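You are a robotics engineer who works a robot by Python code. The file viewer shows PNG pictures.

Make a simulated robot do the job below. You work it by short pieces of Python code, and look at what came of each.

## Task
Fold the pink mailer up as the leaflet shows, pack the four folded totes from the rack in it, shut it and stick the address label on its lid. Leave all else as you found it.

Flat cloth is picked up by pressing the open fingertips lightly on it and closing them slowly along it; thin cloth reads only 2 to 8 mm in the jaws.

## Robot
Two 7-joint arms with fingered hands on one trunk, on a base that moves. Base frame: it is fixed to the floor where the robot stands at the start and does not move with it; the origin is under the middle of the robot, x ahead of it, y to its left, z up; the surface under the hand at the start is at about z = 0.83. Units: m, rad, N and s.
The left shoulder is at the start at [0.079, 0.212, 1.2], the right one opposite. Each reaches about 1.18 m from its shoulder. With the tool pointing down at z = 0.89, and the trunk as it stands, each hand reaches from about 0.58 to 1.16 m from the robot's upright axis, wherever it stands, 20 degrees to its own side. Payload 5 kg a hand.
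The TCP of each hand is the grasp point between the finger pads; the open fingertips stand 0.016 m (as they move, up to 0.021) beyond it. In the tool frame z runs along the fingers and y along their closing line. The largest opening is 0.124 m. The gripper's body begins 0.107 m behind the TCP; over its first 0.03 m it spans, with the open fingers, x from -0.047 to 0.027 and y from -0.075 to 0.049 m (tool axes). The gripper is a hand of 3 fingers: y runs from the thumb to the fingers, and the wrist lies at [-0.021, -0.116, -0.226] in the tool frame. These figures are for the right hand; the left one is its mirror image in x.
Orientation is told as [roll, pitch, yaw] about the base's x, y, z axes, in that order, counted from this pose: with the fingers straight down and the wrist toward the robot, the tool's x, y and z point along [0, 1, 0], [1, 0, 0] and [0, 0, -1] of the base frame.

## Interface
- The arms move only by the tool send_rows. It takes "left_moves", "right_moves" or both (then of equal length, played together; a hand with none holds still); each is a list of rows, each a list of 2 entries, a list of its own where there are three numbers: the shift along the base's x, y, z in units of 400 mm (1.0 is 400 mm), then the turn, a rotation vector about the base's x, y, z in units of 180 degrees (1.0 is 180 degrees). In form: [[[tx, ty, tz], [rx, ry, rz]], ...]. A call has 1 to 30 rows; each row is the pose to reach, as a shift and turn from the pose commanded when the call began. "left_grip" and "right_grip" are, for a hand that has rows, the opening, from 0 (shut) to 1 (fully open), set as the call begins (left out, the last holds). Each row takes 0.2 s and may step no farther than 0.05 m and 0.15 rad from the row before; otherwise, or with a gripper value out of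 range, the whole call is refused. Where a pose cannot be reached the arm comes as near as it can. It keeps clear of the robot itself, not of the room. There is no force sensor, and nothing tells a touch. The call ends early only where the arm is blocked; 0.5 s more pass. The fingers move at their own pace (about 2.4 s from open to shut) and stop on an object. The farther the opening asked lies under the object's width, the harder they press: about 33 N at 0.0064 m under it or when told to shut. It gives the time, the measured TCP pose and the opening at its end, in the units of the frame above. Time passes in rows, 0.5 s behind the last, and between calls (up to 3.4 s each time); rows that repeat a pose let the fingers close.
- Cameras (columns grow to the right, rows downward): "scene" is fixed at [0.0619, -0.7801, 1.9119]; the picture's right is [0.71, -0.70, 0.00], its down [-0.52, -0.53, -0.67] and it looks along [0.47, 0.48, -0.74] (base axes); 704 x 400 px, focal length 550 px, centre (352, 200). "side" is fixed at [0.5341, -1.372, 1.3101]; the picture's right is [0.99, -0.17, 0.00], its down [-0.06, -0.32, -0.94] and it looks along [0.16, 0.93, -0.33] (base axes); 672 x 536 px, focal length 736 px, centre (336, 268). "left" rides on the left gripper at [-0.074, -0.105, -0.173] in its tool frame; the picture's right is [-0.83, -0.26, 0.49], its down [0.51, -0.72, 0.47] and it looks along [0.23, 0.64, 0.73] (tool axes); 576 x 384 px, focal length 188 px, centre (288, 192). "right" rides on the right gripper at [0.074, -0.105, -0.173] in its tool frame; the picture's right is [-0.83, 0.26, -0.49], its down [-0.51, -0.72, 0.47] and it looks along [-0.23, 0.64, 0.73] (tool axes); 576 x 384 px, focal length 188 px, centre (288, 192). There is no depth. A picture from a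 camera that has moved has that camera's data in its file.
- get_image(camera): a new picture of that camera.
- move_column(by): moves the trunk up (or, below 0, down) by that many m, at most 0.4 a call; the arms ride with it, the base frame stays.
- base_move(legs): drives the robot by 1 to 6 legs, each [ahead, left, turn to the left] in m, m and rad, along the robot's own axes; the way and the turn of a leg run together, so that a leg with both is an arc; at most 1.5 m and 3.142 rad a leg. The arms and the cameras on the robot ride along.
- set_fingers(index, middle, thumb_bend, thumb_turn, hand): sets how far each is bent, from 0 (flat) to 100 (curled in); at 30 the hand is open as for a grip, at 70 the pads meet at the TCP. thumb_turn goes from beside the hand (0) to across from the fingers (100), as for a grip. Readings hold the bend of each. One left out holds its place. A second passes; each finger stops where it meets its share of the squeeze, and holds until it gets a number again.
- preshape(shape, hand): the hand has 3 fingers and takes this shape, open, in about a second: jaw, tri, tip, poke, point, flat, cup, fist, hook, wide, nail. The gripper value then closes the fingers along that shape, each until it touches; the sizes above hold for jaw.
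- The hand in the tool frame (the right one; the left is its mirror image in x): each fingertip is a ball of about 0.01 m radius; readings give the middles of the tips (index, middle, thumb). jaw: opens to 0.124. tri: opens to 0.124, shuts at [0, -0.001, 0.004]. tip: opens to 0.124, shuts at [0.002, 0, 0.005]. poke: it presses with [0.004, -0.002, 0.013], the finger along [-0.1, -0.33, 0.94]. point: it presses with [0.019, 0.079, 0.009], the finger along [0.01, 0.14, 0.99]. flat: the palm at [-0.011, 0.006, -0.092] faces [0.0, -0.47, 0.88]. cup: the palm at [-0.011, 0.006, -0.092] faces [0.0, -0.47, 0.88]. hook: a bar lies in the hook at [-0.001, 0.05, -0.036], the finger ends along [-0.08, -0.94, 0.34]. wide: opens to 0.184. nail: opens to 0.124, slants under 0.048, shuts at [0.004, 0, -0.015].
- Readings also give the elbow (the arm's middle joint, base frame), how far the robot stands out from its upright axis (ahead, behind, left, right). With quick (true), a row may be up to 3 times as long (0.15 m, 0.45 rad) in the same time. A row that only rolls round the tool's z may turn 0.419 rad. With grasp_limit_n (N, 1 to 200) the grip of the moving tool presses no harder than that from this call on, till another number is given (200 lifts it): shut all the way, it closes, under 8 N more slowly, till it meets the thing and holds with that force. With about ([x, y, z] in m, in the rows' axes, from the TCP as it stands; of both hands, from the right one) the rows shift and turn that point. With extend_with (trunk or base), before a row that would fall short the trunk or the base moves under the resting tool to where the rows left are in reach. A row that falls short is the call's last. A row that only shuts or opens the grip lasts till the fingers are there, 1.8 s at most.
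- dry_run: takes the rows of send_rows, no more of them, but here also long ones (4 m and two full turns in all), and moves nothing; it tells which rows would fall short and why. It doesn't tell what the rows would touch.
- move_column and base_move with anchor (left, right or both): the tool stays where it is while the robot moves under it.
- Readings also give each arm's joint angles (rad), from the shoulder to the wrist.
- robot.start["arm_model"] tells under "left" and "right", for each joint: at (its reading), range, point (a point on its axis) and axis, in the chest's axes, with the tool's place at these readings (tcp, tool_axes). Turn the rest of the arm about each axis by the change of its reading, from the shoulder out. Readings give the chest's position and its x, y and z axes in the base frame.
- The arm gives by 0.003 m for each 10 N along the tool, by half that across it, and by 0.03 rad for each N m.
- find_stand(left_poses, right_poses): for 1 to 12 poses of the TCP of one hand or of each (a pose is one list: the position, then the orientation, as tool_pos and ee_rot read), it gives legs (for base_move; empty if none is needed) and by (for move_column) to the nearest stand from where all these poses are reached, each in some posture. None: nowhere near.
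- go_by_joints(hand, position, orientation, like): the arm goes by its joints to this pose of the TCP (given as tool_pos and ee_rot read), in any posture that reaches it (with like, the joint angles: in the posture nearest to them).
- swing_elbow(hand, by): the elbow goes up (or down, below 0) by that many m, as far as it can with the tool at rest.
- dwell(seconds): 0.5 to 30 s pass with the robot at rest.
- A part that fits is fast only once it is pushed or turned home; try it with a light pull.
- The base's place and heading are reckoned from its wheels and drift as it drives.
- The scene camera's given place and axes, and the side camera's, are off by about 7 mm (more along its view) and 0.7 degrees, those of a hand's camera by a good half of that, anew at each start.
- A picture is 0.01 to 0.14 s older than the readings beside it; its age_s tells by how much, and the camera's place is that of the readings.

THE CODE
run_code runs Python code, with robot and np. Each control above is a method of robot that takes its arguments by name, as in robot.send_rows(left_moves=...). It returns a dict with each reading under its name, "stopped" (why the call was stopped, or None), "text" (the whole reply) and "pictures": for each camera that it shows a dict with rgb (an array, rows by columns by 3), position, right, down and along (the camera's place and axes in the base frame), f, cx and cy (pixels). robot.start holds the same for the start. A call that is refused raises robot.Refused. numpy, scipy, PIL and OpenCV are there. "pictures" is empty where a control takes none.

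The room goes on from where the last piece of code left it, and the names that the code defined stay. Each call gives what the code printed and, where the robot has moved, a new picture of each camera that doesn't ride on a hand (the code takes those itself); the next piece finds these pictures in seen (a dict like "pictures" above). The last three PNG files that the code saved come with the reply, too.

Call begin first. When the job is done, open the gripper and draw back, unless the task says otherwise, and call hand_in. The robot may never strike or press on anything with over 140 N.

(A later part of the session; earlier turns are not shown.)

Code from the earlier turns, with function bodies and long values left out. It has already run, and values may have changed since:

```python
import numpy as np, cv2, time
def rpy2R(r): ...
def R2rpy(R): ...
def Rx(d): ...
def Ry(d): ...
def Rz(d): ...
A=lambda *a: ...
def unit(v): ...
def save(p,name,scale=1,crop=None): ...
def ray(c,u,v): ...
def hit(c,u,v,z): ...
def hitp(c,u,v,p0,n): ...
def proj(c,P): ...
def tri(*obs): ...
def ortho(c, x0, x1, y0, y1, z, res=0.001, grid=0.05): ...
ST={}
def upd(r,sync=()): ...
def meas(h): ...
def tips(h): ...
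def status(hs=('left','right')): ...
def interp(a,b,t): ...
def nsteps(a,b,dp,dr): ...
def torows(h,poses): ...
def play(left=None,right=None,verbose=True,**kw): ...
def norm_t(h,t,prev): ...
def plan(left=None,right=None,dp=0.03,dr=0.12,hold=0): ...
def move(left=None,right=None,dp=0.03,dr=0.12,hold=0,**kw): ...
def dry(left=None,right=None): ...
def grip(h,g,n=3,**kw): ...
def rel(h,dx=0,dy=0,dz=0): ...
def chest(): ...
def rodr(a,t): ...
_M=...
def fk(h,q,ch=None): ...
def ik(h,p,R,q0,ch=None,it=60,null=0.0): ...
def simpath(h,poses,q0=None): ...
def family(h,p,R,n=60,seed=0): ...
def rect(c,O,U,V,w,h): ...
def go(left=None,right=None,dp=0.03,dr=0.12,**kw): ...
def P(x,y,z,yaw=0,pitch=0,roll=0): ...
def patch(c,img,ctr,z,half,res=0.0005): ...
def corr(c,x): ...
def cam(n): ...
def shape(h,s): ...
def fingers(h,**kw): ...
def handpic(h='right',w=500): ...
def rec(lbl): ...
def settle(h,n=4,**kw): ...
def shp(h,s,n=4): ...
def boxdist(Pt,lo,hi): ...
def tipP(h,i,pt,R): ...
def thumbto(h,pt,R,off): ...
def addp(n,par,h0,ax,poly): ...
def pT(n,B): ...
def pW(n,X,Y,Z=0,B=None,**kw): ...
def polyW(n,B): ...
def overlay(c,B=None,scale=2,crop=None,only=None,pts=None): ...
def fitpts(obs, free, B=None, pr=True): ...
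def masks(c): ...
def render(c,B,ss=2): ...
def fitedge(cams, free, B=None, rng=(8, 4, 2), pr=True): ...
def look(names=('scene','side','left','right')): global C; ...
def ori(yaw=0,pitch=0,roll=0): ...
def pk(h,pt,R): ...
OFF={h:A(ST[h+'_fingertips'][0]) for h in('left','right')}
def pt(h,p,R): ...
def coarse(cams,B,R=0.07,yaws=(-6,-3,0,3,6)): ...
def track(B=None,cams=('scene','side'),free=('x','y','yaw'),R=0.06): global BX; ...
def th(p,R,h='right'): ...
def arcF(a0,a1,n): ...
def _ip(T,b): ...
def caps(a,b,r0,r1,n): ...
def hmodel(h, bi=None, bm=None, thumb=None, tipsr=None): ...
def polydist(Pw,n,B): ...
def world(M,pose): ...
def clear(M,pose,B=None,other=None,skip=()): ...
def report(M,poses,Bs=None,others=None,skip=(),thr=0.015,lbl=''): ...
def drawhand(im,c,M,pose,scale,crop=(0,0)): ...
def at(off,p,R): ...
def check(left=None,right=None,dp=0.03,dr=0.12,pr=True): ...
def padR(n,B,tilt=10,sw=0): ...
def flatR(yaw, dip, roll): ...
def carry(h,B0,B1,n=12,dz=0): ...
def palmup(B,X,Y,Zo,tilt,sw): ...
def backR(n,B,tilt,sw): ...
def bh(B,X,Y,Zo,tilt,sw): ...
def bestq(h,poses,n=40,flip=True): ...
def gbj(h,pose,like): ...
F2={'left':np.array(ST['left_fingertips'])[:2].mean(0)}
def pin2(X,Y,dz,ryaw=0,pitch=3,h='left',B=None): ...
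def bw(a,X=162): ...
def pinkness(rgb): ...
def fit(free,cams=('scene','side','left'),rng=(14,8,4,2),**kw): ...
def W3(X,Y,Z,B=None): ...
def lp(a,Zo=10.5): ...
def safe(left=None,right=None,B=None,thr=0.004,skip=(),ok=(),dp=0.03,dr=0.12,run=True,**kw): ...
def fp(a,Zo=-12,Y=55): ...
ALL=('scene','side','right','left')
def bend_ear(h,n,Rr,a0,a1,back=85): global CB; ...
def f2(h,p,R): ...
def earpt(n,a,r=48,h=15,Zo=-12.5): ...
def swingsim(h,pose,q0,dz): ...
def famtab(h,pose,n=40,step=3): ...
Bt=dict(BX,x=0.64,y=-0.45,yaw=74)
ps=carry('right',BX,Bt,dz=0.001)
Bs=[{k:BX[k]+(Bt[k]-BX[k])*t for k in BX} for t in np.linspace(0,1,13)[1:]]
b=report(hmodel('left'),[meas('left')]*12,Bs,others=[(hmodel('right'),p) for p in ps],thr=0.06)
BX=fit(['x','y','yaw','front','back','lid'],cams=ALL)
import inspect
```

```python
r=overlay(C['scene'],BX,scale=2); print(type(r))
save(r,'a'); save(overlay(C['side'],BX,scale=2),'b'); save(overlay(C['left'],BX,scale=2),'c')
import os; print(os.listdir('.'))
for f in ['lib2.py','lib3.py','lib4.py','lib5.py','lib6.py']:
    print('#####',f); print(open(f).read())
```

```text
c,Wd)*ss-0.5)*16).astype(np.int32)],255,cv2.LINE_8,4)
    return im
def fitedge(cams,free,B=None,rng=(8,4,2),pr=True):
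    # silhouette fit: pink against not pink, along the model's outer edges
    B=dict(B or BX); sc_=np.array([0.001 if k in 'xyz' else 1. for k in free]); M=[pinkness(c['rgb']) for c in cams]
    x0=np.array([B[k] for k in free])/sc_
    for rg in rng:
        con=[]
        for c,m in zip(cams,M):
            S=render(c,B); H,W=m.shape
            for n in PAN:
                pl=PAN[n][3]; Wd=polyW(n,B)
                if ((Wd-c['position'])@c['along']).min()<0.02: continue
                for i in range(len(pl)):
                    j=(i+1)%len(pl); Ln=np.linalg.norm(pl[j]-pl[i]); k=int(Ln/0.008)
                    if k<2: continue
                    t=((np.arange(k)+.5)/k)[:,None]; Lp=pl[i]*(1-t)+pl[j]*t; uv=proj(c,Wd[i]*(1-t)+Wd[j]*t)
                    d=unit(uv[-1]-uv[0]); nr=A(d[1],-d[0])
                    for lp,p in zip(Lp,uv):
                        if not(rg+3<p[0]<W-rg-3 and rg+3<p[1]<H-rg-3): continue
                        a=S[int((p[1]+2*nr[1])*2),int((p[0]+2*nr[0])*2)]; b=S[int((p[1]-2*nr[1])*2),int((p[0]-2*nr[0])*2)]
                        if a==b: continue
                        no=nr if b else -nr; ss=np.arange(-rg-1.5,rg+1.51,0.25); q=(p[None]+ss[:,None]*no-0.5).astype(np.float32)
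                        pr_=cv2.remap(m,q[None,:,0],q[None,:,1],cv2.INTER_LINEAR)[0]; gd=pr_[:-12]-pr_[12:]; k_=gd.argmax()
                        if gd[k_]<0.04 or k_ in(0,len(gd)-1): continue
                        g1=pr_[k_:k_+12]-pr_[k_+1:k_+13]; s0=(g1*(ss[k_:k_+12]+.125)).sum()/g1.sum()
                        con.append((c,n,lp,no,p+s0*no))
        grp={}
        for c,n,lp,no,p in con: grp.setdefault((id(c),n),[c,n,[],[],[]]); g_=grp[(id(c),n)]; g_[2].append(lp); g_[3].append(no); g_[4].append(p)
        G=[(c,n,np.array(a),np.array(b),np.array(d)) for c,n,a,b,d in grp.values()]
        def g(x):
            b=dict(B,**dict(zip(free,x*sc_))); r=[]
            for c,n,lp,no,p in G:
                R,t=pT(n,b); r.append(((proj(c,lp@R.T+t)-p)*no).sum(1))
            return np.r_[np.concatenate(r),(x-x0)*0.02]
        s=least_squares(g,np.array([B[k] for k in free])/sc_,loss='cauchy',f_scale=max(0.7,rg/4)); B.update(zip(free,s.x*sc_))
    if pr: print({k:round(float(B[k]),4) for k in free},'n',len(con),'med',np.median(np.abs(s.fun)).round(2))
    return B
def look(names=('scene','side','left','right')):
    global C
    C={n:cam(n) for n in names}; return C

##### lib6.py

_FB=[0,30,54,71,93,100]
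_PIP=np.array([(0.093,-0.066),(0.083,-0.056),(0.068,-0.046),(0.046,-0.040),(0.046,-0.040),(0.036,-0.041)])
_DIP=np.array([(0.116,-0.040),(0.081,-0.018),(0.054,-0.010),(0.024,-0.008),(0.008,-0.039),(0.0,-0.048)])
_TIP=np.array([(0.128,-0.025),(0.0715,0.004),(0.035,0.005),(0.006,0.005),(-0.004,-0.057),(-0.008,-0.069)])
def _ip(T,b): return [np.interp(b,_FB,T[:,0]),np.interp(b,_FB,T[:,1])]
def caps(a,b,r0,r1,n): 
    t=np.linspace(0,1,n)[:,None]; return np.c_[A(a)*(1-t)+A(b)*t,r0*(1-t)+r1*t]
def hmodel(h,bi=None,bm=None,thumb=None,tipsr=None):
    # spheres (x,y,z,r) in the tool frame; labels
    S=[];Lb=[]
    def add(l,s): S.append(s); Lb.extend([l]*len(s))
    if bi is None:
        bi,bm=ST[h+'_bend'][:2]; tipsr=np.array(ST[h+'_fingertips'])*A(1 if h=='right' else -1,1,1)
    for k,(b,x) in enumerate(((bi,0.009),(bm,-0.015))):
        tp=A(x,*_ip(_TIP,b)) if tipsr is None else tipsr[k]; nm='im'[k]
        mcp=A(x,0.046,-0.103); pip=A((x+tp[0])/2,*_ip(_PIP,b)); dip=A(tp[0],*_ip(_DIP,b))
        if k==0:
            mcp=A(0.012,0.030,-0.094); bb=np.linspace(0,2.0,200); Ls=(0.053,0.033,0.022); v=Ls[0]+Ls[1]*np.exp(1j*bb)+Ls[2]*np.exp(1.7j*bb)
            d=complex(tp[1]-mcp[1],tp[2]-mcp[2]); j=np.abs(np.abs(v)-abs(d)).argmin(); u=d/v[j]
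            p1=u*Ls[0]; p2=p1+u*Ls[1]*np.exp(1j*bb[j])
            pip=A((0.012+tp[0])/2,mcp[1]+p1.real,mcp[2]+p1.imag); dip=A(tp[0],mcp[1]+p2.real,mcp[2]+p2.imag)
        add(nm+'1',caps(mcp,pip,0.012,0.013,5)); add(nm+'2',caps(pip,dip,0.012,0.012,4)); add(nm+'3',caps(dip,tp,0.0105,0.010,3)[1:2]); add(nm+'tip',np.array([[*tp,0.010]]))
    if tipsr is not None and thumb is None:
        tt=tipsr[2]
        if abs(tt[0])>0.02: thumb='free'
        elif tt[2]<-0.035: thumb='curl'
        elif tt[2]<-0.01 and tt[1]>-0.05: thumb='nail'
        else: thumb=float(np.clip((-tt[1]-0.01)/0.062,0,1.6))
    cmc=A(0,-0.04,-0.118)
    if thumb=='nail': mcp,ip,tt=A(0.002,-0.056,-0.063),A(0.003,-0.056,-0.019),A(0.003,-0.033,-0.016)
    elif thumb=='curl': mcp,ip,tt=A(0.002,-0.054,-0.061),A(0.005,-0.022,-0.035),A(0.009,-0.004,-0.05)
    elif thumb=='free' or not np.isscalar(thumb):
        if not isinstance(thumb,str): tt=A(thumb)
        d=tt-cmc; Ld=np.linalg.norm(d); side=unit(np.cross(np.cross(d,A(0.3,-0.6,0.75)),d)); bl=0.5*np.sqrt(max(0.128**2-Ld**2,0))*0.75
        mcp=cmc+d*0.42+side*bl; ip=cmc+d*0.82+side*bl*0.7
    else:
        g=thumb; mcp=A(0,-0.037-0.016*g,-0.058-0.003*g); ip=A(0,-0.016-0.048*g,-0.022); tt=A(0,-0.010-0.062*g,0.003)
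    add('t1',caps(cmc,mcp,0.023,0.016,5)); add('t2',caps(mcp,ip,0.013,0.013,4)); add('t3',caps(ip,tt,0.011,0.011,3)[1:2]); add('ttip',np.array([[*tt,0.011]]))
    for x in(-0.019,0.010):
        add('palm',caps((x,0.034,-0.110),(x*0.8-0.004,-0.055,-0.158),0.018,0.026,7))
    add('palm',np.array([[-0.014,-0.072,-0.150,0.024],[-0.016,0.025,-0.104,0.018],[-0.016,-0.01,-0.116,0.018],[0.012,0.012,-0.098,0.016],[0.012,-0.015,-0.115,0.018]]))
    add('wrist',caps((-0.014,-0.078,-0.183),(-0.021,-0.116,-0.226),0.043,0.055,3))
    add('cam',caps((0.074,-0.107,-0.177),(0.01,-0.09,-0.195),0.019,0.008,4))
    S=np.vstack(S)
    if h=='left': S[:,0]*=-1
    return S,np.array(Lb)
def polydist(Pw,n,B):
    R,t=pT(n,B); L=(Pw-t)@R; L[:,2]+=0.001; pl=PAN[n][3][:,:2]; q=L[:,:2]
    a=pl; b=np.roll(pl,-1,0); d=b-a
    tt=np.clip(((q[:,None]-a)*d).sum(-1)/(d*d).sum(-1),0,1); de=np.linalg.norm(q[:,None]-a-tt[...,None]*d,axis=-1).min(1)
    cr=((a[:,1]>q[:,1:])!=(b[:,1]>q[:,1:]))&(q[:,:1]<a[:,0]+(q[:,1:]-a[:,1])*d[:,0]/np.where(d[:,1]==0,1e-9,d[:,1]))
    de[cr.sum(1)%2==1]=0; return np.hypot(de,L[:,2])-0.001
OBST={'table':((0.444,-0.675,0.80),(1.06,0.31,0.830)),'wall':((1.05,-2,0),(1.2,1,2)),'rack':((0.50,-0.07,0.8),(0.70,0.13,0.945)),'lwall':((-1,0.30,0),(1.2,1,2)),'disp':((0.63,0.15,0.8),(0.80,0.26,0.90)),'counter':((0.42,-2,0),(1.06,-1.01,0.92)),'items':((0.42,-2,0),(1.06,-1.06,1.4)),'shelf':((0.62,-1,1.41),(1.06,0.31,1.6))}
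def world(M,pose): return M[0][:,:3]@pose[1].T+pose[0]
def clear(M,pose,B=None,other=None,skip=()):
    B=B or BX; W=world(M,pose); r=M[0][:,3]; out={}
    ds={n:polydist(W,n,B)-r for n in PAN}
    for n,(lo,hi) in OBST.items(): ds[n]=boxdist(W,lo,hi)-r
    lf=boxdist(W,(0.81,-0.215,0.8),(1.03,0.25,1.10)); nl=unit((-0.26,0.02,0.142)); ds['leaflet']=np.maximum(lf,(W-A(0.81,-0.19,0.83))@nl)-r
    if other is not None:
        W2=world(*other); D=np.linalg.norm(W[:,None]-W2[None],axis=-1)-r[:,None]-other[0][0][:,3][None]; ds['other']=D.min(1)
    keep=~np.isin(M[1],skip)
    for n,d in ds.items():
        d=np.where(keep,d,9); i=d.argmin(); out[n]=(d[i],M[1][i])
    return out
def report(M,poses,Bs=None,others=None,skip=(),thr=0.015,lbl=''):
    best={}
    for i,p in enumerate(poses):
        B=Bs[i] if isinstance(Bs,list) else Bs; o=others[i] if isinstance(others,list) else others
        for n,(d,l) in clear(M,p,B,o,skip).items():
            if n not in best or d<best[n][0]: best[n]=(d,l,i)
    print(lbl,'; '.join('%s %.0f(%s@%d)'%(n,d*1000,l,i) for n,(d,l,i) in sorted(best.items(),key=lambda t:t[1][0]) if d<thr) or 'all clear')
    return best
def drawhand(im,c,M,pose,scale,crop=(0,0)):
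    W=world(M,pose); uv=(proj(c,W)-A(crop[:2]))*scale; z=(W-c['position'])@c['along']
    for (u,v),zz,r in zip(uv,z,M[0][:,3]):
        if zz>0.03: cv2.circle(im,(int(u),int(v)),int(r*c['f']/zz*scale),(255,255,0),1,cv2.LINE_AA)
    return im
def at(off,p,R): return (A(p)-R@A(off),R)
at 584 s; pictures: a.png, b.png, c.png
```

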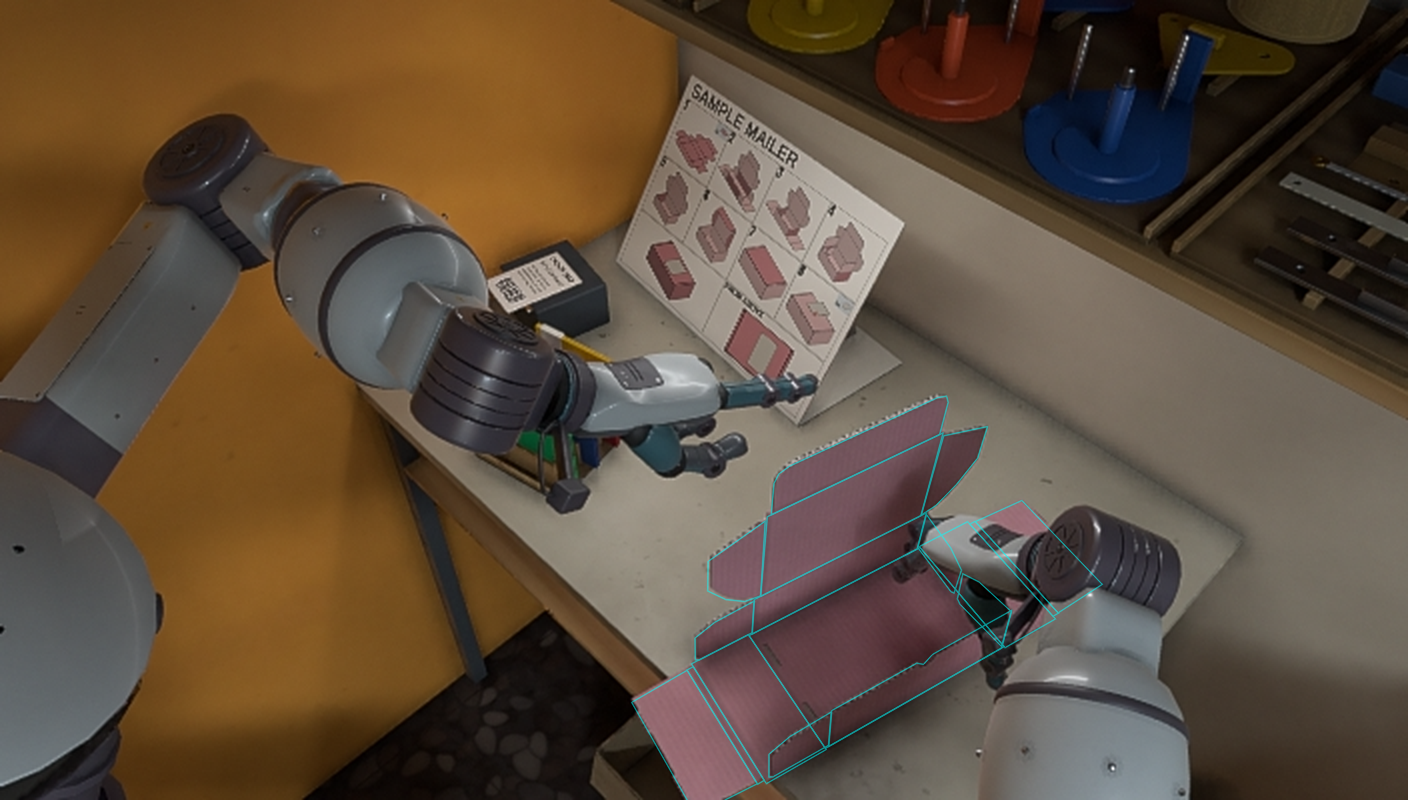

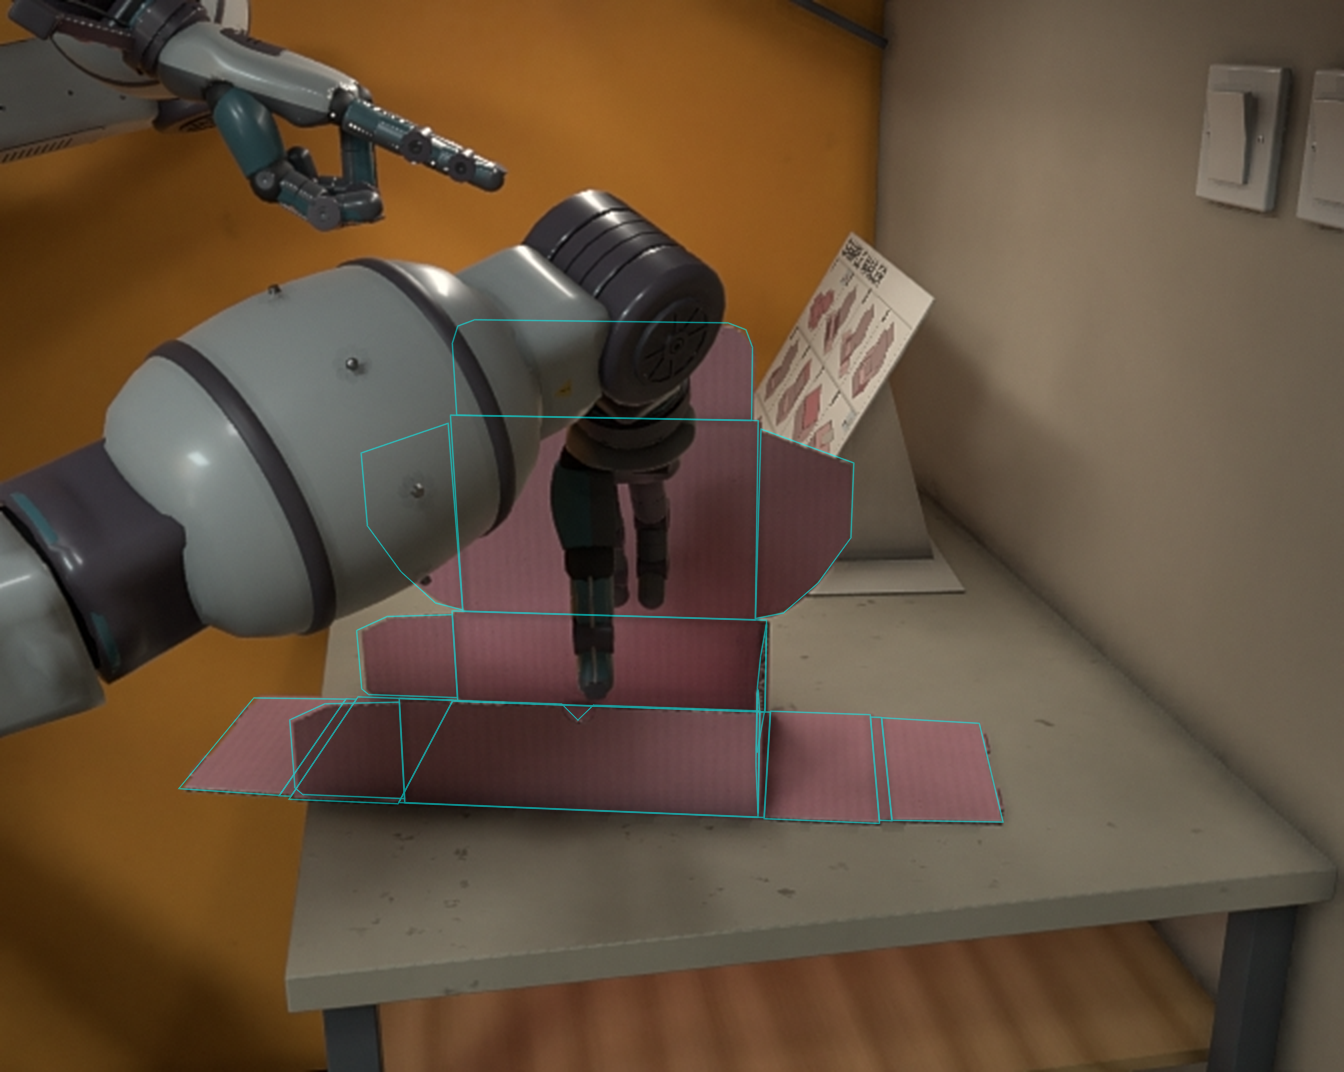

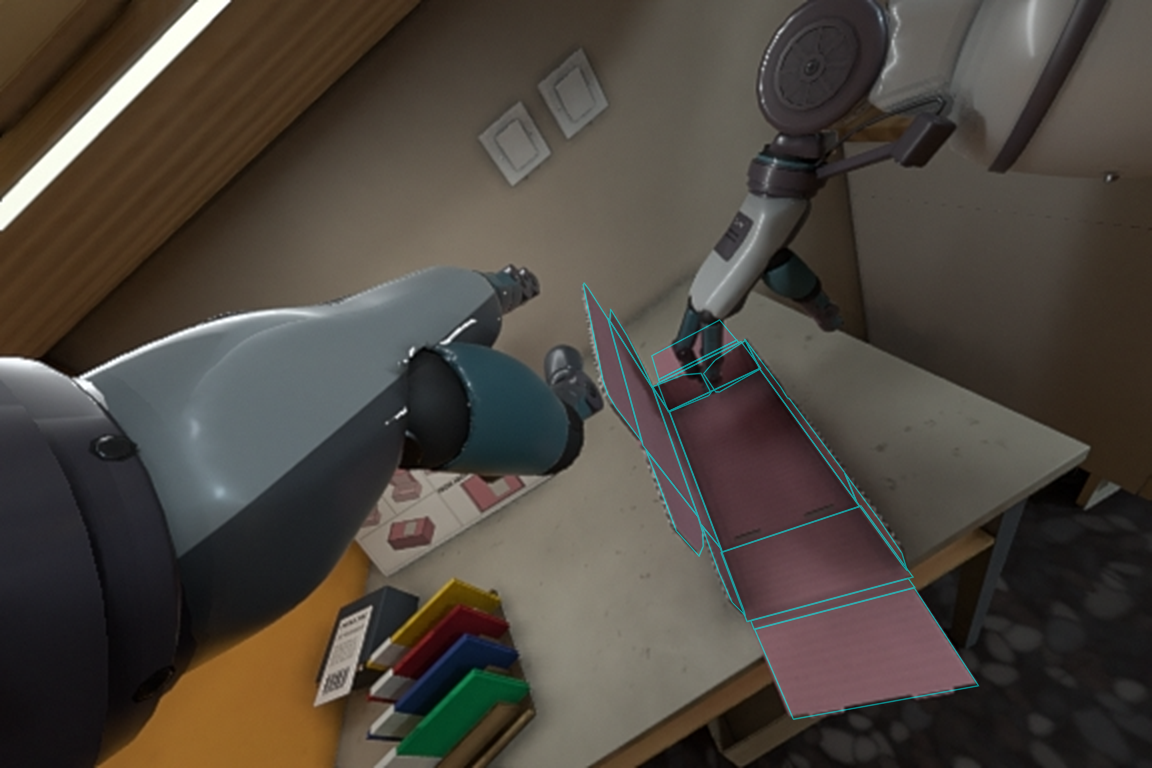

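```python
print(F2, OFF)
print(tips('left'), ST['left_fingertips'])
for ry in (0,5,10):
    print('ryaw',ry); safe(right=[pin2(0,-30,0.11,ry,7,'right'),pin2(0,-30,0.008,ry,7,'right')],run=False,thr=-1)
pinR=pin2(0,-30,-0.007,5,7,'right')
ML=hmodel('left'); MR=hmodel('right')
al=np.linspace(0,130,14)
def RB(a): return ori(BX['yaw']-np.interp(a,[0,40,100],[88,84,72]),8)
psB=[pt('left',earpt('earBL',a),RB(a)) for a in al]
report(ML,psB,[dict(BX,earBL=a) for a in al],others=(MR,pinR),skip=('itip','i3'),thr=0.025,lbl='earBL')
report(ML,psB,[dict(BX,earBL=a) for a in al],others=(MR,pinR),thr=0.012,lbl='earBL all')
app=[pt('left',W3(0,215,160),RB(0)),pt('left',W3(108,235,100),RB(0)),pt('left',W3(108,235,25),RB(0)),pt('left',earpt('earBL',0,Zo=-28),RB(0))]
o=plan(app,None,0.012,0.08)['left']
report(ML,o,BX,others=(MR,pinR),thr=0.025,lbl='app')
check(left=app+psB)
```

```text
{'left': array([0.0038, 0.0718, 0.0043]), 'right': array([-0.0033,  0.0713,  0.0041])} {'left': array([-0.0163,  0.1208, -0.0316]), 'right': array([ 0.0166,  0.1192, -0.0298])}
[[ 0.5848 -0.3664  1.2164]
 [ 0.4578 -0.3134  1.227 ]
 [ 0.5031 -0.3587  1.199 ]] [[-0.0163, 0.1208, -0.0316], [0.0137, -0.0083, -0.0704], [-0.0231, 0.0372, -0.032]]
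ryaw 0
right base 7(mtip@10); table 9(mtip@10)
right maxerr 0.0000 qend [ 1.62  0.79 -1.    1.44  1.58 -1.35 -0.8 ] margin [1.23 1.19 1.56 1.04 1.21 0.53 2.2 ] 
   elbow min [ 0.24 -0.82  1.05] max [ 0.26 -0.81  1.09] wrist end [ 0.64 -0.62  1.1 ] rack 0.489 table 0.161 shelf 0.122
   counter 0.215
ryaw 5
right base 7(mtip@11); table 9(mtip@11)
right maxerr 0.0000 qend [ 1.63  0.76 -1.    1.39  1.61 -1.4  -0.9 ] margin [1.22 1.17 1.56 1.06 1.19 0.5  2.1 ] 
   elbow min [ 0.25 -0.82  1.05] max [ 0.27 -0.8   1.09] wrist end [ 0.66 -0.62  1.1 ] rack 0.490 table 0.159 shelf 0.122
   counter 0.218
ryaw 10
right base 7(mtip@11); table 9(mtip@11)
right maxerr 0.0000 qend [ 1.64  0.74 -1.    1.34  1.63 -1.44 -1.01] margin [1.21 1.14 1.56 1.09 1.18 0.45 1.99] 
   elbow min [ 0.26 -0.81  1.05] max [ 0.28 -0.79  1.09] wrist end [ 0.67 -0.62  1.1 ] rack 0.490 table 0.159 shelf 0.122
   counter 0.220
earBL earBL -2(i2@0); sideL 15(ttip@11); stripL 15(ttip@10); innerL 15(ttip@9); table 17(ttip@10); base 17(i2@12); dustL 22(palm@13)
earBL all earBL -2(i2@0); base 4(itip@11); sideL 4(itip@9); table 6(itip@9)
app table 7(itip@45); earBL 14(i2@45); sideL 20(itip@45); innerL 25(ttip@45)
left maxerr 0.0098 qend [ 1.75  0.35 -1.5   2.04  0.74 -1.73  1.65] margin [0.7  0.76 1.02 0.03 1.75 0.24 1.31] 
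   elbow min [0.27 0.06 1.03] max [0.37 0.23 1.27] wrist end [ 0.35 -0.38  1.07] rack 0.088 table 0.138 shelf 0.225
at 584 s; pictures: none, as the robot has not moved
```

```python
print([np.round(j['range'],2).tolist() for j in robot.start['arm_model']['left']['joints']] if 'joints' in robot.start['arm_model']['left'] else robot.start['arm_model']['left'].keys())
Q,E,W,err=simpath('left',plan(app+psB,None,0.03,0.12)['left'])
for q,e,w,er in zip(Q,E,W,np.atleast_1d(err) if np.ndim(err) else [err]*len(Q)): print(q.round(2),e.round(2),w.round(2),np.round(er,4))
```

```text
dict_keys(['at', 'range', 'point', 'axis', 'slides', 'tcp', 'tool_axes'])
[ 2.27  0.55 -1.38  2.22  1.04 -1.63  1.44] [0.34 0.15 1.27] [ 0.32 -0.28  1.34] 0.0
[ 2.25  0.55 -1.39  2.25  1.06 -1.64  1.47] [0.34 0.15 1.27] [ 0.3  -0.29  1.33] 0.0
[ 2.23  0.54 -1.4   2.28  1.07 -1.66  1.5 ] [0.35 0.14 1.26] [ 0.29 -0.29  1.31] 0.0
[ 2.21  0.52 -1.41  2.3   1.08 -1.67  1.53] [0.35 0.14 1.25] [ 0.28 -0.3   1.3 ] 0.0
[ 2.19  0.51 -1.42  2.33  1.09 -1.68  1.56] [0.35 0.13 1.24] [ 0.27 -0.3   1.28] 0.0
[ 2.16  0.5  -1.44  2.35  1.1  -1.68  1.59] [0.36 0.13 1.23] [ 0.26 -0.31  1.27] 0.0
[ 2.14  0.48 -1.46  2.37  1.11 -1.69  1.62] [0.36 0.12 1.22] [ 0.25 -0.31  1.25] 0.0
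[ 2.11  0.46 -1.48  2.38  1.11 -1.69  1.65] [0.36 0.11 1.2 ] [ 0.24 -0.31  1.23] 0.0
[ 2.09  0.45 -1.5   2.4   1.11 -1.7   1.68] [0.37 0.1  1.19] [ 0.24 -0.32  1.22] 0.0
[ 2.07  0.5  -1.51  2.43  1.08 -1.67  1.66] [0.36 0.13 1.18] [ 0.24 -0.3   1.2 ] 0.0
[ 2.05  0.56 -1.53  2.45  1.05 -1.65  1.63] [0.34 0.16 1.18] [ 0.24 -0.27  1.19] 0.0
[ 2.03  0.63 -1.55  2.48  1.02 -1.62  1.6 ] [0.33 0.18 1.17] [ 0.24 -0.25  1.18] 0.0
[ 1.99  0.68 -1.54  2.48  0.99 -1.61  1.55] [0.31 0.2  1.15] [ 0.25 -0.23  1.17] 0.0045
[ 1.91  0.74 -1.5   2.48  0.96 -1.61  1.48] [0.29 0.23 1.13] [ 0.26 -0.21  1.16] 0.0098
[ 1.83  0.75 -1.49  2.48  0.88 -1.62  1.46] [0.28 0.23 1.1 ] [ 0.25 -0.21  1.13] 0.007
[ 1.78  0.75 -1.51  2.48  0.8  -1.61  1.45] [0.28 0.23 1.08] [ 0.25 -0.21  1.11] 0.0029
[ 1.74  0.76 -1.55  2.48  0.73 -1.58  1.46] [0.27 0.23 1.06] [ 0.24 -0.21  1.08] 0.0
[ 1.75  0.74 -1.54  2.42  0.74 -1.56  1.43] [0.28 0.23 1.07] [ 0.27 -0.22  1.08] 0.0
[ 1.75  0.72 -1.54  2.36  0.75 -1.53  1.4 ] [0.28 0.22 1.07] [ 0.29 -0.22  1.08] 0.0
[ 1.76  0.7  -1.53  2.3   0.76 -1.51  1.37] [0.29 0.21 1.07] [ 0.31 -0.23  1.07] 0.0
[ 1.76  0.66 -1.53  2.3   0.76 -1.53  1.39] [0.3  0.2  1.06] [ 0.31 -0.25  1.07] 0.0
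[ 1.75  0.64 -1.53  2.3   0.75 -1.55  1.43] [0.3  0.19 1.06] [ 0.3  -0.26  1.07] 0.0002
[ 1.75  0.61 -1.54  2.29  0.74 -1.58  1.46] [0.31 0.17 1.06] [ 0.3  -0.27  1.07] 0.0002
[ 1.75  0.58 -1.54  2.28  0.74 -1.6   1.49] [0.32 0.16 1.05] [ 0.3  -0.28  1.07] 0.0002
[ 1.75  0.55 -1.54  2.27  0.74 -1.63  1.51] [0.32 0.15 1.05] [ 0.3  -0.29  1.07] 0.0002
[ 1.74  0.51 -1.53  2.25  0.74 -1.66  1.55] [0.33 0.13 1.05] [ 0.3  -0.31  1.07] 0.0
[ 1.74  0.48 -1.53  2.22  0.73 -1.69  1.59] [0.33 0.12 1.04] [ 0.3  -0.32  1.07] 0.0
[ 1.74  0.44 -1.53  2.2   0.73 -1.71  1.62] [0.34 0.1  1.04] [ 0.3  -0.34  1.07] 0.0
[ 1.74  0.41 -1.52  2.17  0.73 -1.73  1.65] [0.34 0.09 1.04] [ 0.31 -0.35  1.07] 0.0
[ 1.74  0.39 -1.52  2.14  0.74 -1.75  1.67] [0.35 0.08 1.04] [ 0.31 -0.36  1.07] 0.0
[ 1.74  0.37 -1.51  2.11  0.74 -1.76  1.69] [0.35 0.07 1.03] [ 0.32 -0.37  1.07] 0.0001
[ 1.74  0.36 -1.51  2.09  0.74 -1.75  1.68] [0.35 0.07 1.04] [ 0.33 -0.37  1.07] 0.0001
[ 1.74  0.36 -1.51  2.07  0.74 -1.74  1.67] [0.35 0.06 1.04] [ 0.34 -0.38  1.07] 0.0001
[ 1.75  0.35 -1.5   2.04  0.74 -1.73  1.65] [0.35 0.06 1.04] [ 0.35 -0.38  1.07] 0.0001
at 584 s; pictures: none, as the robot has not moved
```

```python
print(_M['left'][5].T)
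for ryaw,pit in ((88,8),(80,8),(88,16),(80,20),(88,0)):
    p=pt('left',earpt('earBL',0,Zo=-28),ori(BX['yaw']-ryaw,pit))
    print(ryaw,pit,famtab('left',p,step=2))
```

```text
[[-1.1519 -0.4014 -2.5656  0.0349 -2.8623 -2.0071 -3.002 ]
 [ 2.9671  2.5656  2.5656  2.5133  2.8623  2.0071  3.002 ]]
88 8 z0.75 y-0.22 r0.19 m0.0 | z0.75 y-0.23 r0.19 m0.0 | z0.76 y-0.25 r0.19 m0.0 | z0.76 y-0.25 r0.19 m0.0 | z0.78 y0.04 r0.16 m0.0 | z0.78 y0.04 r0.16 m0.0 | z0.80 y0.08 r0.15 m0.1 | z0.80 y0.08 r0.15 m0.1 | z0.82 y0.10 r0.15 m0.1 | z0.85 y0.13 r0.15 m0.2 | z0.87 y0.15 r0.15 m0.2 | z0.90 y0.17 r0.15 m0.2 | z0.91 y0.17 r0.15 m0.2 | z0.92 y0.18 r0.15 m0.2 | z0.93 y0.18 r0.15 m0.2 | z0.94 y0.19 r0.15 m0.2 | z0.99 y0.20 r0.15 m0.2 | z1.00 y0.20 r0.15 m0.2 | z1.07 y0.21 r0.15 m0.2 | z1.21 y0.19 r0.18 m0.2
80 8 z0.74 y-0.21 r0.19 m0.0 | z0.75 y-0.21 r0.19 m0.0 | z0.75 y-0.23 r0.20 m0.1 | z0.76 y-0.25 r0.20 m0.0 | z0.76 y-0.25 r0.20 m0.0 | z0.82 y0.09 r0.15 m0.0 | z0.82 y0.09 r0.15 m0.0 | z0.83 y0.09 r0.15 m0.0 | z0.83 y0.10 r0.15 m0.0 | z0.85 y0.11 r0.15 m0.1 | z0.86 y0.12 r0.15 m0.1 | z0.90 y0.14 r0.15 m0.1 | z0.92 y0.15 r0.14 m0.2 | z0.92 y0.15 r0.14 m0.2 | z0.93 y0.16 r0.14 m0.2 | z0.95 y0.16 r0.14 m0.2 | z0.98 y0.17 r0.14 m0.2 | z0.99 y0.18 r0.14 m0.2 | z1.06 y0.18 r0.15 m0.2 | z1.16 y0.17 r0.17 m0.0
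88 16 z0.86 y0.11 r0.14 m0.0 | z0.86 y0.11 r0.14 m0.0 | z0.86 y0.11 r0.14 m0.0 | z0.86 y0.11 r0.14 m0.0 | z0.87 y0.12 r0.14 m0.0 | z0.89 y0.14 r0.13 m0.1 | z0.92 y0.15 r0.13 m0.1 | z0.93 y0.16 r0.13 m0.2 | z0.93 y0.16 r0.13 m0.2 | z0.95 y0.17 r0.13 m0.2 | z0.95 y0.17 r0.13 m0.2 | z0.97 y0.18 r0.13 m0.3 | z1.00 y0.19 r0.13 m0.3 | z1.02 y0.19 r0.13 m0.3 | z1.09 y0.20 r0.15 m0.3 | z1.23 y0.18 r0.18 m0.3
80 20 z0.91 y0.12 r0.12 m0.0 | z0.91 y0.12 r0.12 m0.0 | z0.92 y0.12 r0.12 m0.0 | z0.92 y0.13 r0.12 m0.0 | z0.92 y0.13 r0.12 m0.1 | z0.93 y0.13 r0.12 m0.1 | z0.94 y0.14 r0.12 m0.1 | z0.95 y0.14 r0.12 m0.1 | z0.97 y0.15 r0.12 m0.1 | z0.98 y0.15 r0.12 m0.2 | z0.99 y0.16 r0.12 m0.2 | z1.00 y0.16 r0.12 m0.2 | z1.02 y0.17 r0.13 m0.3 | z1.06 y0.18 r0.13 m0.3 | z1.16 y0.18 r0.16 m0.0 | z1.25 y0.16 r0.19 m0.3
88 0 z0.72 y-0.11 r0.19 m0.2 | z0.72 y-0.09 r0.19 m0.2 | z0.73 y-0.04 r0.19 m0.2 | z0.73 y-0.02 r0.18 m0.2 | z0.75 y0.02 r0.18 m0.2 | z0.75 y-0.24 r0.20 m0.0 | z0.75 y0.03 r0.18 m0.2 | z0.78 y0.08 r0.17 m0.2 | z0.79 y0.10 r0.17 m0.2 | z0.80 y0.11 r0.17 m0.2 | z0.81 y0.12 r0.17 m0.2 | z0.85 y0.15 r0.16 m0.2 | z0.88 y0.18 r0.16 m0.2 | z0.90 y0.19 r0.16 m0.2 | z0.91 y0.19 r0.16 m0.2 | z0.91 y0.19 r0.16 m0.2 | z0.98 y0.21 r0.16 m0.2 | z0.99 y0.21 r0.16 m0.2 | z1.04 y0.22 r0.16 m0.2 | z1.17 y0.20 r0.17 m0.2
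at 584 s; pictures: none, as the robot has not moved
```

```python
def RB(a): return ori(BX['yaw']-np.interp(a,[0,40,100],[81,81,72]),10)
psB=[pt('left',earpt('earBL',a),RB(a)) for a in al]
report(ML,psB,[dict(BX,earBL=a) for a in al],others=(MR,pinR),skip=('itip',),thr=0.025,lbl='earBL')
for a,p in zip(al[:4],psB): print(a,clear(ML,p,dict(BX,earBL=a),None,('itip',))['earBL'])
Ra=ori(BX['yaw']-76,10)
app=[pt('left',W3(20,195,170),Ra),pt('left',W3(50,200,110),Ra),pt('left',W3(110,198,100),Ra),pt('left',W3(112,190,50),RB(0)),pt('left',W3(110,165,16),RB(0))]
o=plan(app,None,0.012,0.08)['left']
report(ML,o,BX,others=(MR,pinR),thr=0.025,lbl='app')
check(left=app+psB)
```

```text
earBL earBL -4(i2@0); base 12(i3@11); sideL 12(i3@9); table 14(i3@9); innerL 18(ttip@9); stripL 18(ttip@10); dustL 19(palm@13)
0.0 (np.float64(-0.004141655020969942), np.str_('i2'))
10.0 (np.float64(-0.0009534631662147762), np.str_('i2'))
20.0 (np.float64(0.0018093963191703442), np.str_('i2'))
30.0 (np.float64(0.003235850736016418), np.str_('i3'))
app table 8(itip@40); earBL 17(i2@40); tuck 18(itip@7)
left maxerr 0.0002 qend [ 1.9   0.36 -1.63  2.03  0.88 -1.62  1.74] margin [0.7  0.76 0.89 0.12 1.68 0.22 1.16] 
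   elbow min [0.31 0.06 1.1 ] max [0.38 0.2  1.27] wrist end [ 0.35 -0.38  1.08] rack 0.116 table 0.178 shelf 0.222
at 584 s; pictures: none, as the robot has not moved
```

```python
grip('right',0.35)
Rp=ori(BX['yaw'],0)
pp=pW('front',-124,-12,-1)
safe(right=[(pp+A(0,0,0.06),Rp),(pp,Rp)],dp=0.015,hold=1,thr=0.002)
grip('right',0,grasp_limit_n=22); print(ST['right_gripper_opening'] if 'right_gripper_opening' in ST else [k for k in ST if 'right' in k])
status()
B1=dict(BX,y=BX['y']-0.04)
go(right=carry('right',BX,B1,n=6),dp=0.01,hold=1)
grip('right',0.35,grasp_limit_n=200)
go(right=rel('right',0,0,0.075),dp=0.02)
grip('right',1)
BX.update(B1)
look()
B=fit(['x','y','yaw','front','back'],cams=('scene','side','left'))
save(overlay(C['scene'],B,scale=2),'a'); save(overlay(C['side'],B,scale=2),'b'); save(overlay(C['left'],B,scale=2),'c')
```

```text
right all clear
['right_tool_pos', 'right_ee_rot', 'right_finger_gap', 'right_shape', 'right_bend', 'right_fingertips', 'right_joint angles', 'right_elbow', 'right hand out of reach, approached as far as the arm can', "right joints allow a turn about the tool's z of"]
left p [ 0.4782 -0.3307  1.1599] rpy [  0.2 -12.3 -10.1] err mm [-1.8 -0.7 -0.1] deg [ 0.1 -0.3 -0.1] gap 0.0691 bend [0.0, 100.0, 100.0, 87.0]
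    q [2.286, 0.559, -1.368, 2.197, 1.021, -1.618, 1.414] elbow [0.3362, 0.1541, 1.28]
right p [ 0.63   -0.5331  0.8795] rpy [ 0.5  0.3 75. ] err mm [ 1.7 -0.5  0. ] deg [-0.2  0.5  0.1] gap 0.0 bend [70.0, 70.0, 70.0, 100.0]
    q [1.566, 0.84, -0.937, 1.489, 1.667, -1.307, -0.824] elbow [0.2237, -0.831, 1.0386]
{'x': 0.6327, 'y': -0.5004, 'yaw': 76.5113, 'front': 93.0468, 'back': 91.2259} n 628 med 0.51
at 603 s; pictures: scene, side, a.png, b.png, c.png
```

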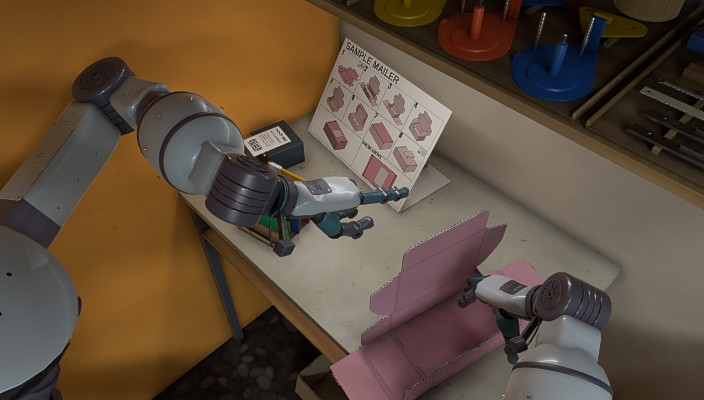

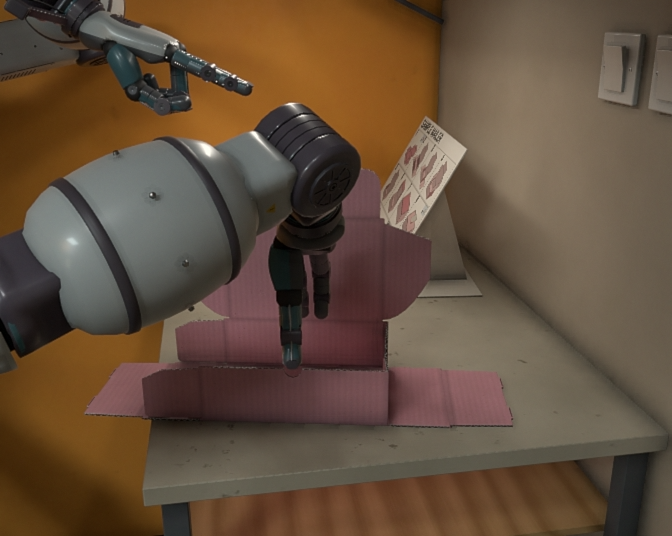

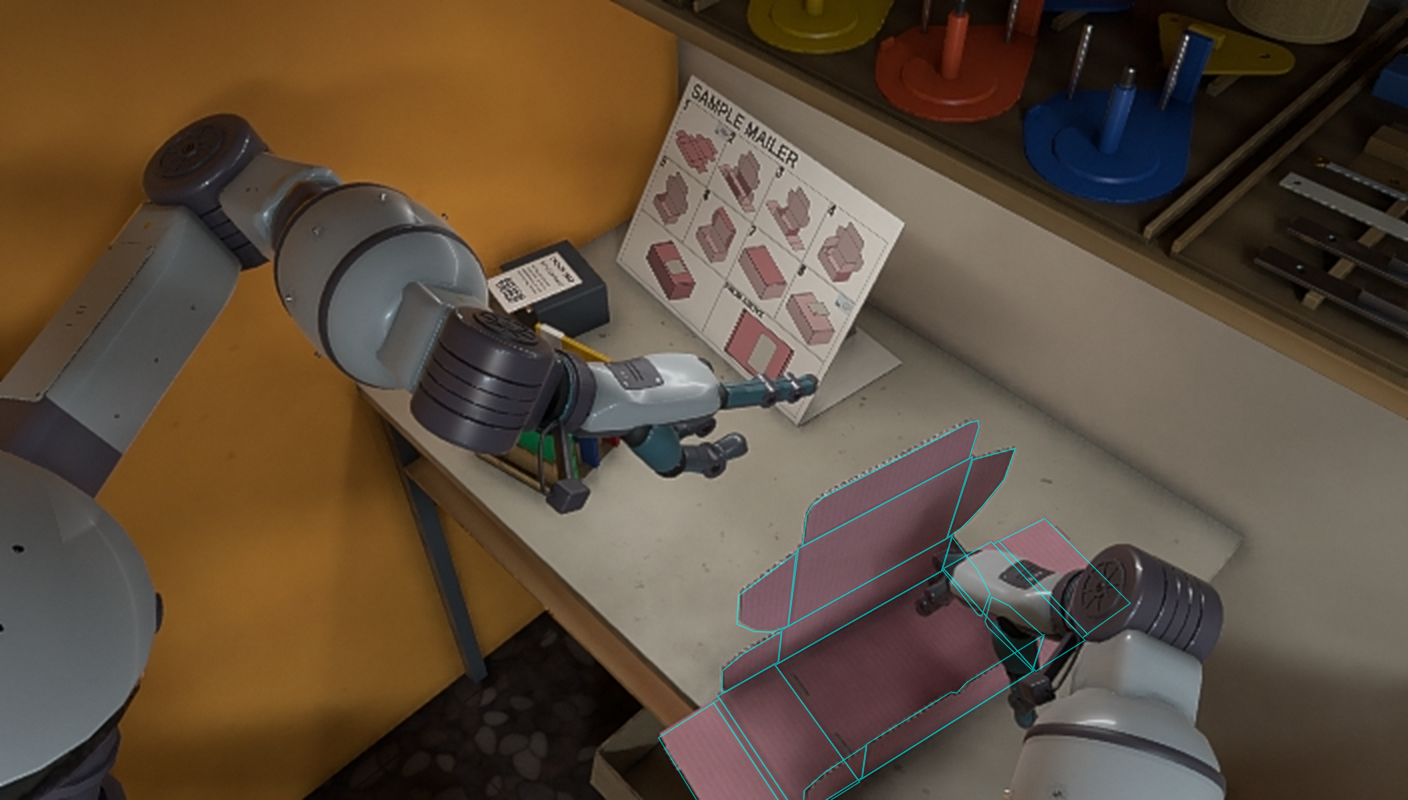

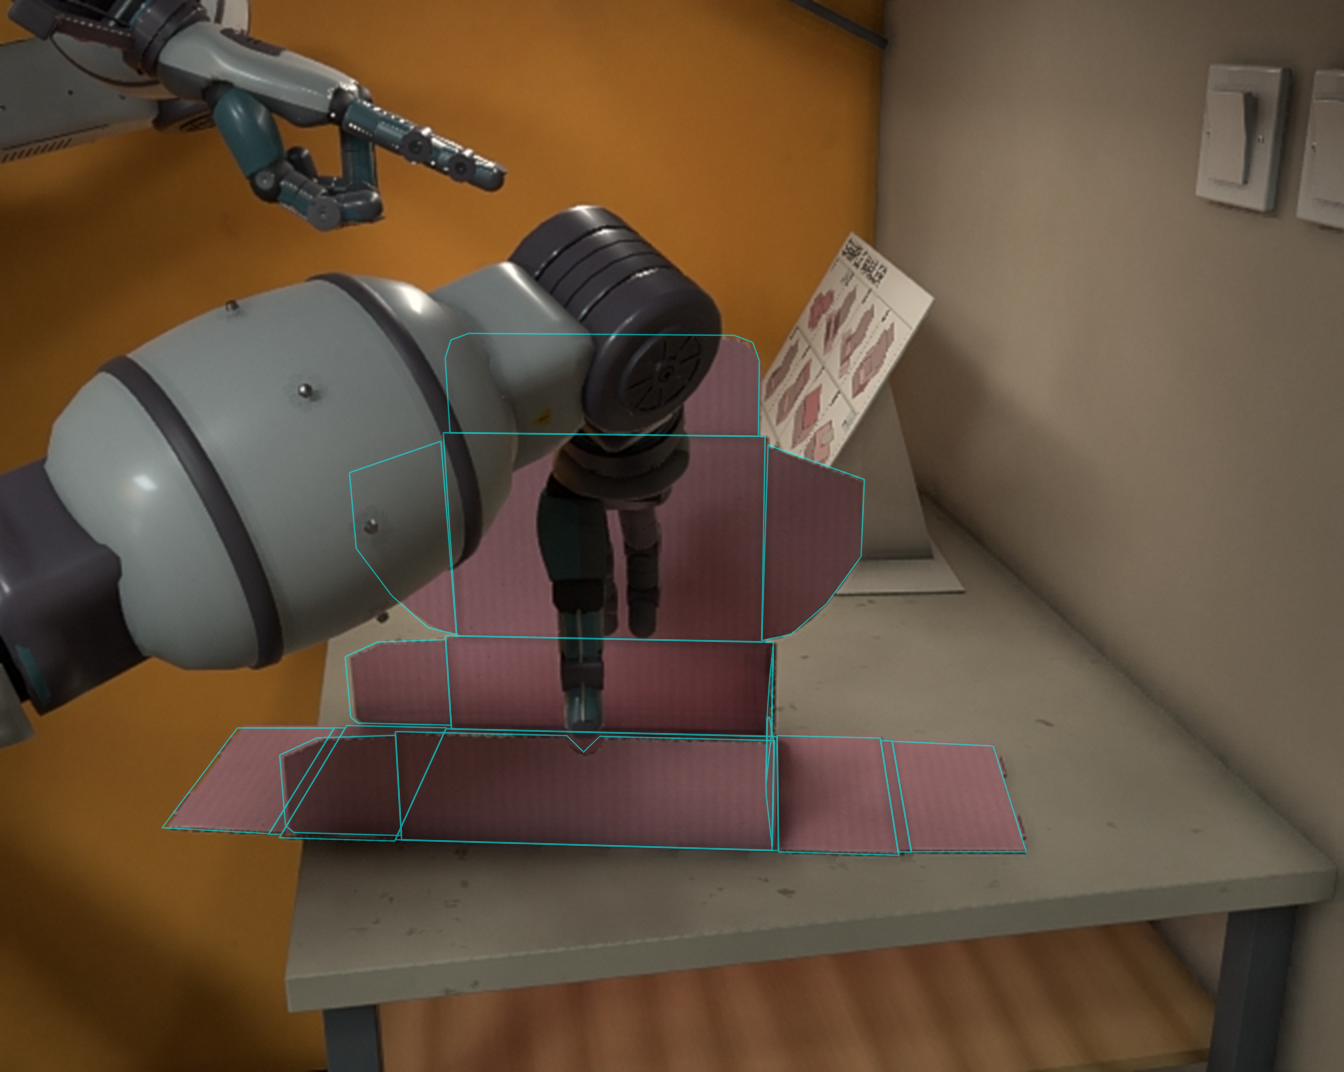

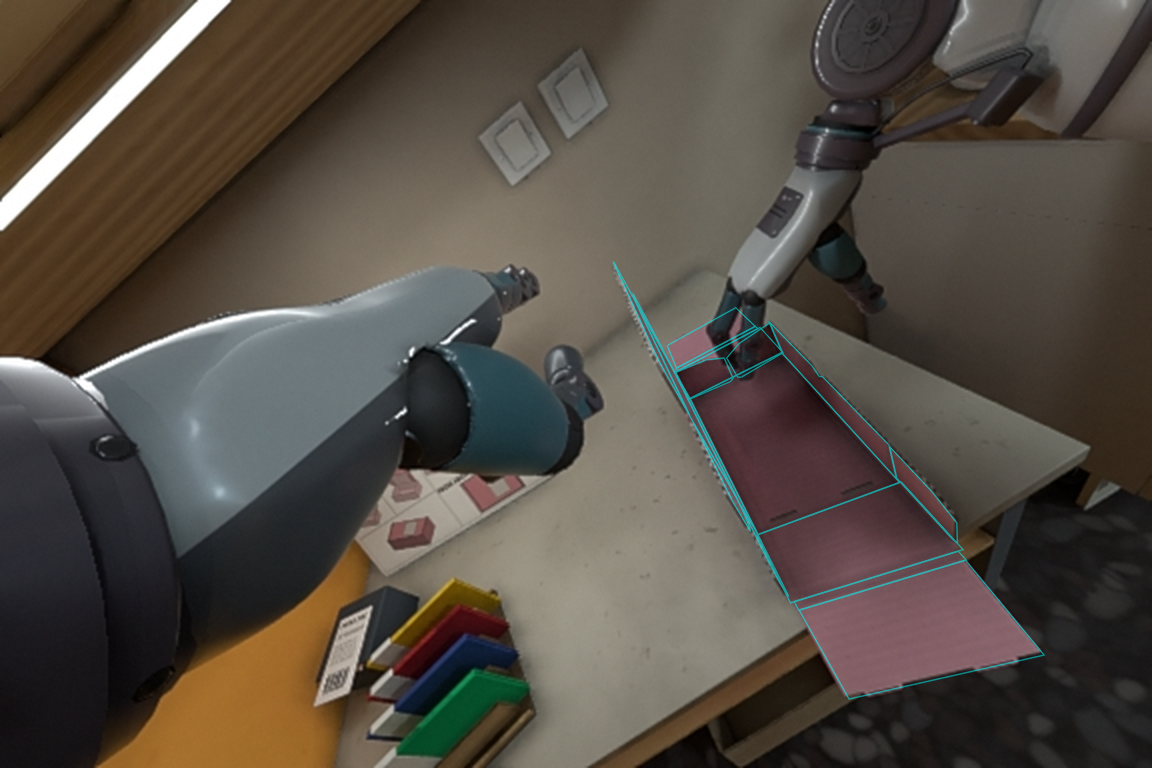

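```python
BX.update(B); MR=hmodel('right')
def RB(a): return ori(BX['yaw']-np.interp(a,[0,40,100],[85,82,72]),10)
def RF(a): return ori(BX['yaw']-np.interp(a,[0,40,100],[72,68,68]),8)
psB=[pt('left',earpt('earBL',a),RB(a)) for a in al]
psF=[pt('left',earpt('earFL',a),RF(a)) for a in al]
for Y in (-30,-10,10):
    pinR=pin2(0,Y,-0.007,5,7,'right'); print('Y',Y)
    report(ML,psB,[dict(BX,earBL=a) for a in al],others=(MR,pinR),skip=('itip',),thr=0.04,lbl='earBL')
    report(ML,psF,[dict(BX,earFL=a,earBL=93) for a in al],others=(MR,pinR),skip=('itip',),thr=0.04,lbl='earFL')
Ra=ori(BX['yaw']-78,10)
app=[pt('left',W3(20,205,170),Ra),pt('left',W3(50,205,110),Ra),pt('left',W3(110,202,100),Ra),pt('left',W3(112,190,50),RB(0)),pt('left',W3(110,165,16),RB(0))]
o=plan(app,None,0.012,0.08)['left']
report(ML,o,BX,others=(MR,pinR),thr=0.025,lbl='app')
print(check(left=app+psB)); print(check(left=psF))
```

```text
Y -30
earBL earBL -3(i2@0); base 12(i3@11); sideL 12(i3@9); table 14(i3@11); stripL 18(ttip@10); innerL 18(ttip@9); dustL 19(palm@13)
earFL earFL 3(i3@0); base 10(i3@11); sideL 10(i3@9); table 12(i3@9); stripL 13(ttip@10); innerL 13(ttip@9); front 23(i1@13); earBL 23(i3@12)
Y -10
earBL earBL -3(i2@0); base 12(i3@11); sideL 12(i3@9); table 14(i3@11); stripL 18(ttip@10); innerL 18(ttip@9); dustL 19(palm@13)
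earFL earFL 3(i3@0); base 10(i3@11); sideL 10(i3@9); table 12(i3@9); stripL 13(ttip@10); innerL 13(ttip@9); front 23(i1@13); earBL 23(i3@12)
Y 10
earBL earBL -3(i2@0); base 12(i3@11); sideL 12(i3@9); table 14(i3@11); stripL 18(ttip@10); innerL 18(ttip@9); dustL 19(palm@13)
earFL earFL 3(i3@0); base 10(i3@11); sideL 10(i3@9); table 12(i3@9); stripL 13(ttip@10); innerL 13(ttip@9); front 23(i1@13); earBL 23(i3@12)
app table 8(itip@41); earBL 19(i2@41); tuck 22(itip@8)
left maxerr 0.0002 qend [ 1.91  0.24 -1.64  1.96  0.89 -1.64  1.8 ] margin [0.7  0.65 0.87 0.15 1.67 0.19 1.1 ] 
   elbow min [0.34 0.01 1.1 ] max [0.39 0.16 1.28] wrist end [ 0.35 -0.43  1.08] rack 0.109 table 0.179 shelf 0.213
True
left maxerr 0.0001 qend [ 1.91  0.09 -1.67  1.87  0.88 -1.7   1.92] margin [0.7  0.4  0.88 0.31 1.85 0.21 0.94] 
   elbow min [ 0.35 -0.11  1.09] max [0.4  0.14 1.27] wrist end [ 0.33 -0.5   1.07] rack 0.099 table 0.179 shelf 0.213
True
at 603 s; pictures: none, as the robot has not moved
```

```python
safe(right=[pin2(0,10,0.11,5,7,'right'),pin2(0,10,0.008,5,7,'right')])
move(right=pin2(0,10,-0.007,5,7,'right'),dp=0.005,hold=1)
safe(left=app,dp=0.02,hold=1)
status()
look()
B=fit(['x','y','yaw'],cams=('scene','side','left'))
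im=overlay(C['scene'],B,scale=3,crop=(280,180,560,400)); save(im,'a'); save(overlay(C['left'],B,scale=2),'c')
```

```text
right base 7(mtip@11); table 9(mtip@11)
left table 8(itip@41)
left p [ 0.3751 -0.3199  0.838 ] rpy [ 0.1  9.7 -8.1] err mm [-2.1  0.5  0.1] deg [ 0.1 -0.3  0.4] gap 0.0693 bend [0.0, 100.0, 100.0, 87.0]
    q [2.018, 0.538, -1.789, 2.26, 0.874, -1.454, 1.674] elbow [0.3496, 0.1445, 1.1543]
right p [ 0.613  -0.5652  0.8555] rpy [-0.5  5.5 81.6] err mm [3.7 1.9 7.7] deg [ 1.4 -0.7  0.1] gap 0.1189 bend [30.0, 30.0, 33.0, 97.0]
    q [1.569, 0.869, -0.986, 1.482, 1.665, -1.363, -0.955] elbow [0.2164, -0.8386, 1.0463]
{'x': 0.6329, 'y': -0.5, 'yaw': 76.5605} n 439 med 0.51
at 612 s; pictures: scene, side, a.png, c.png
```

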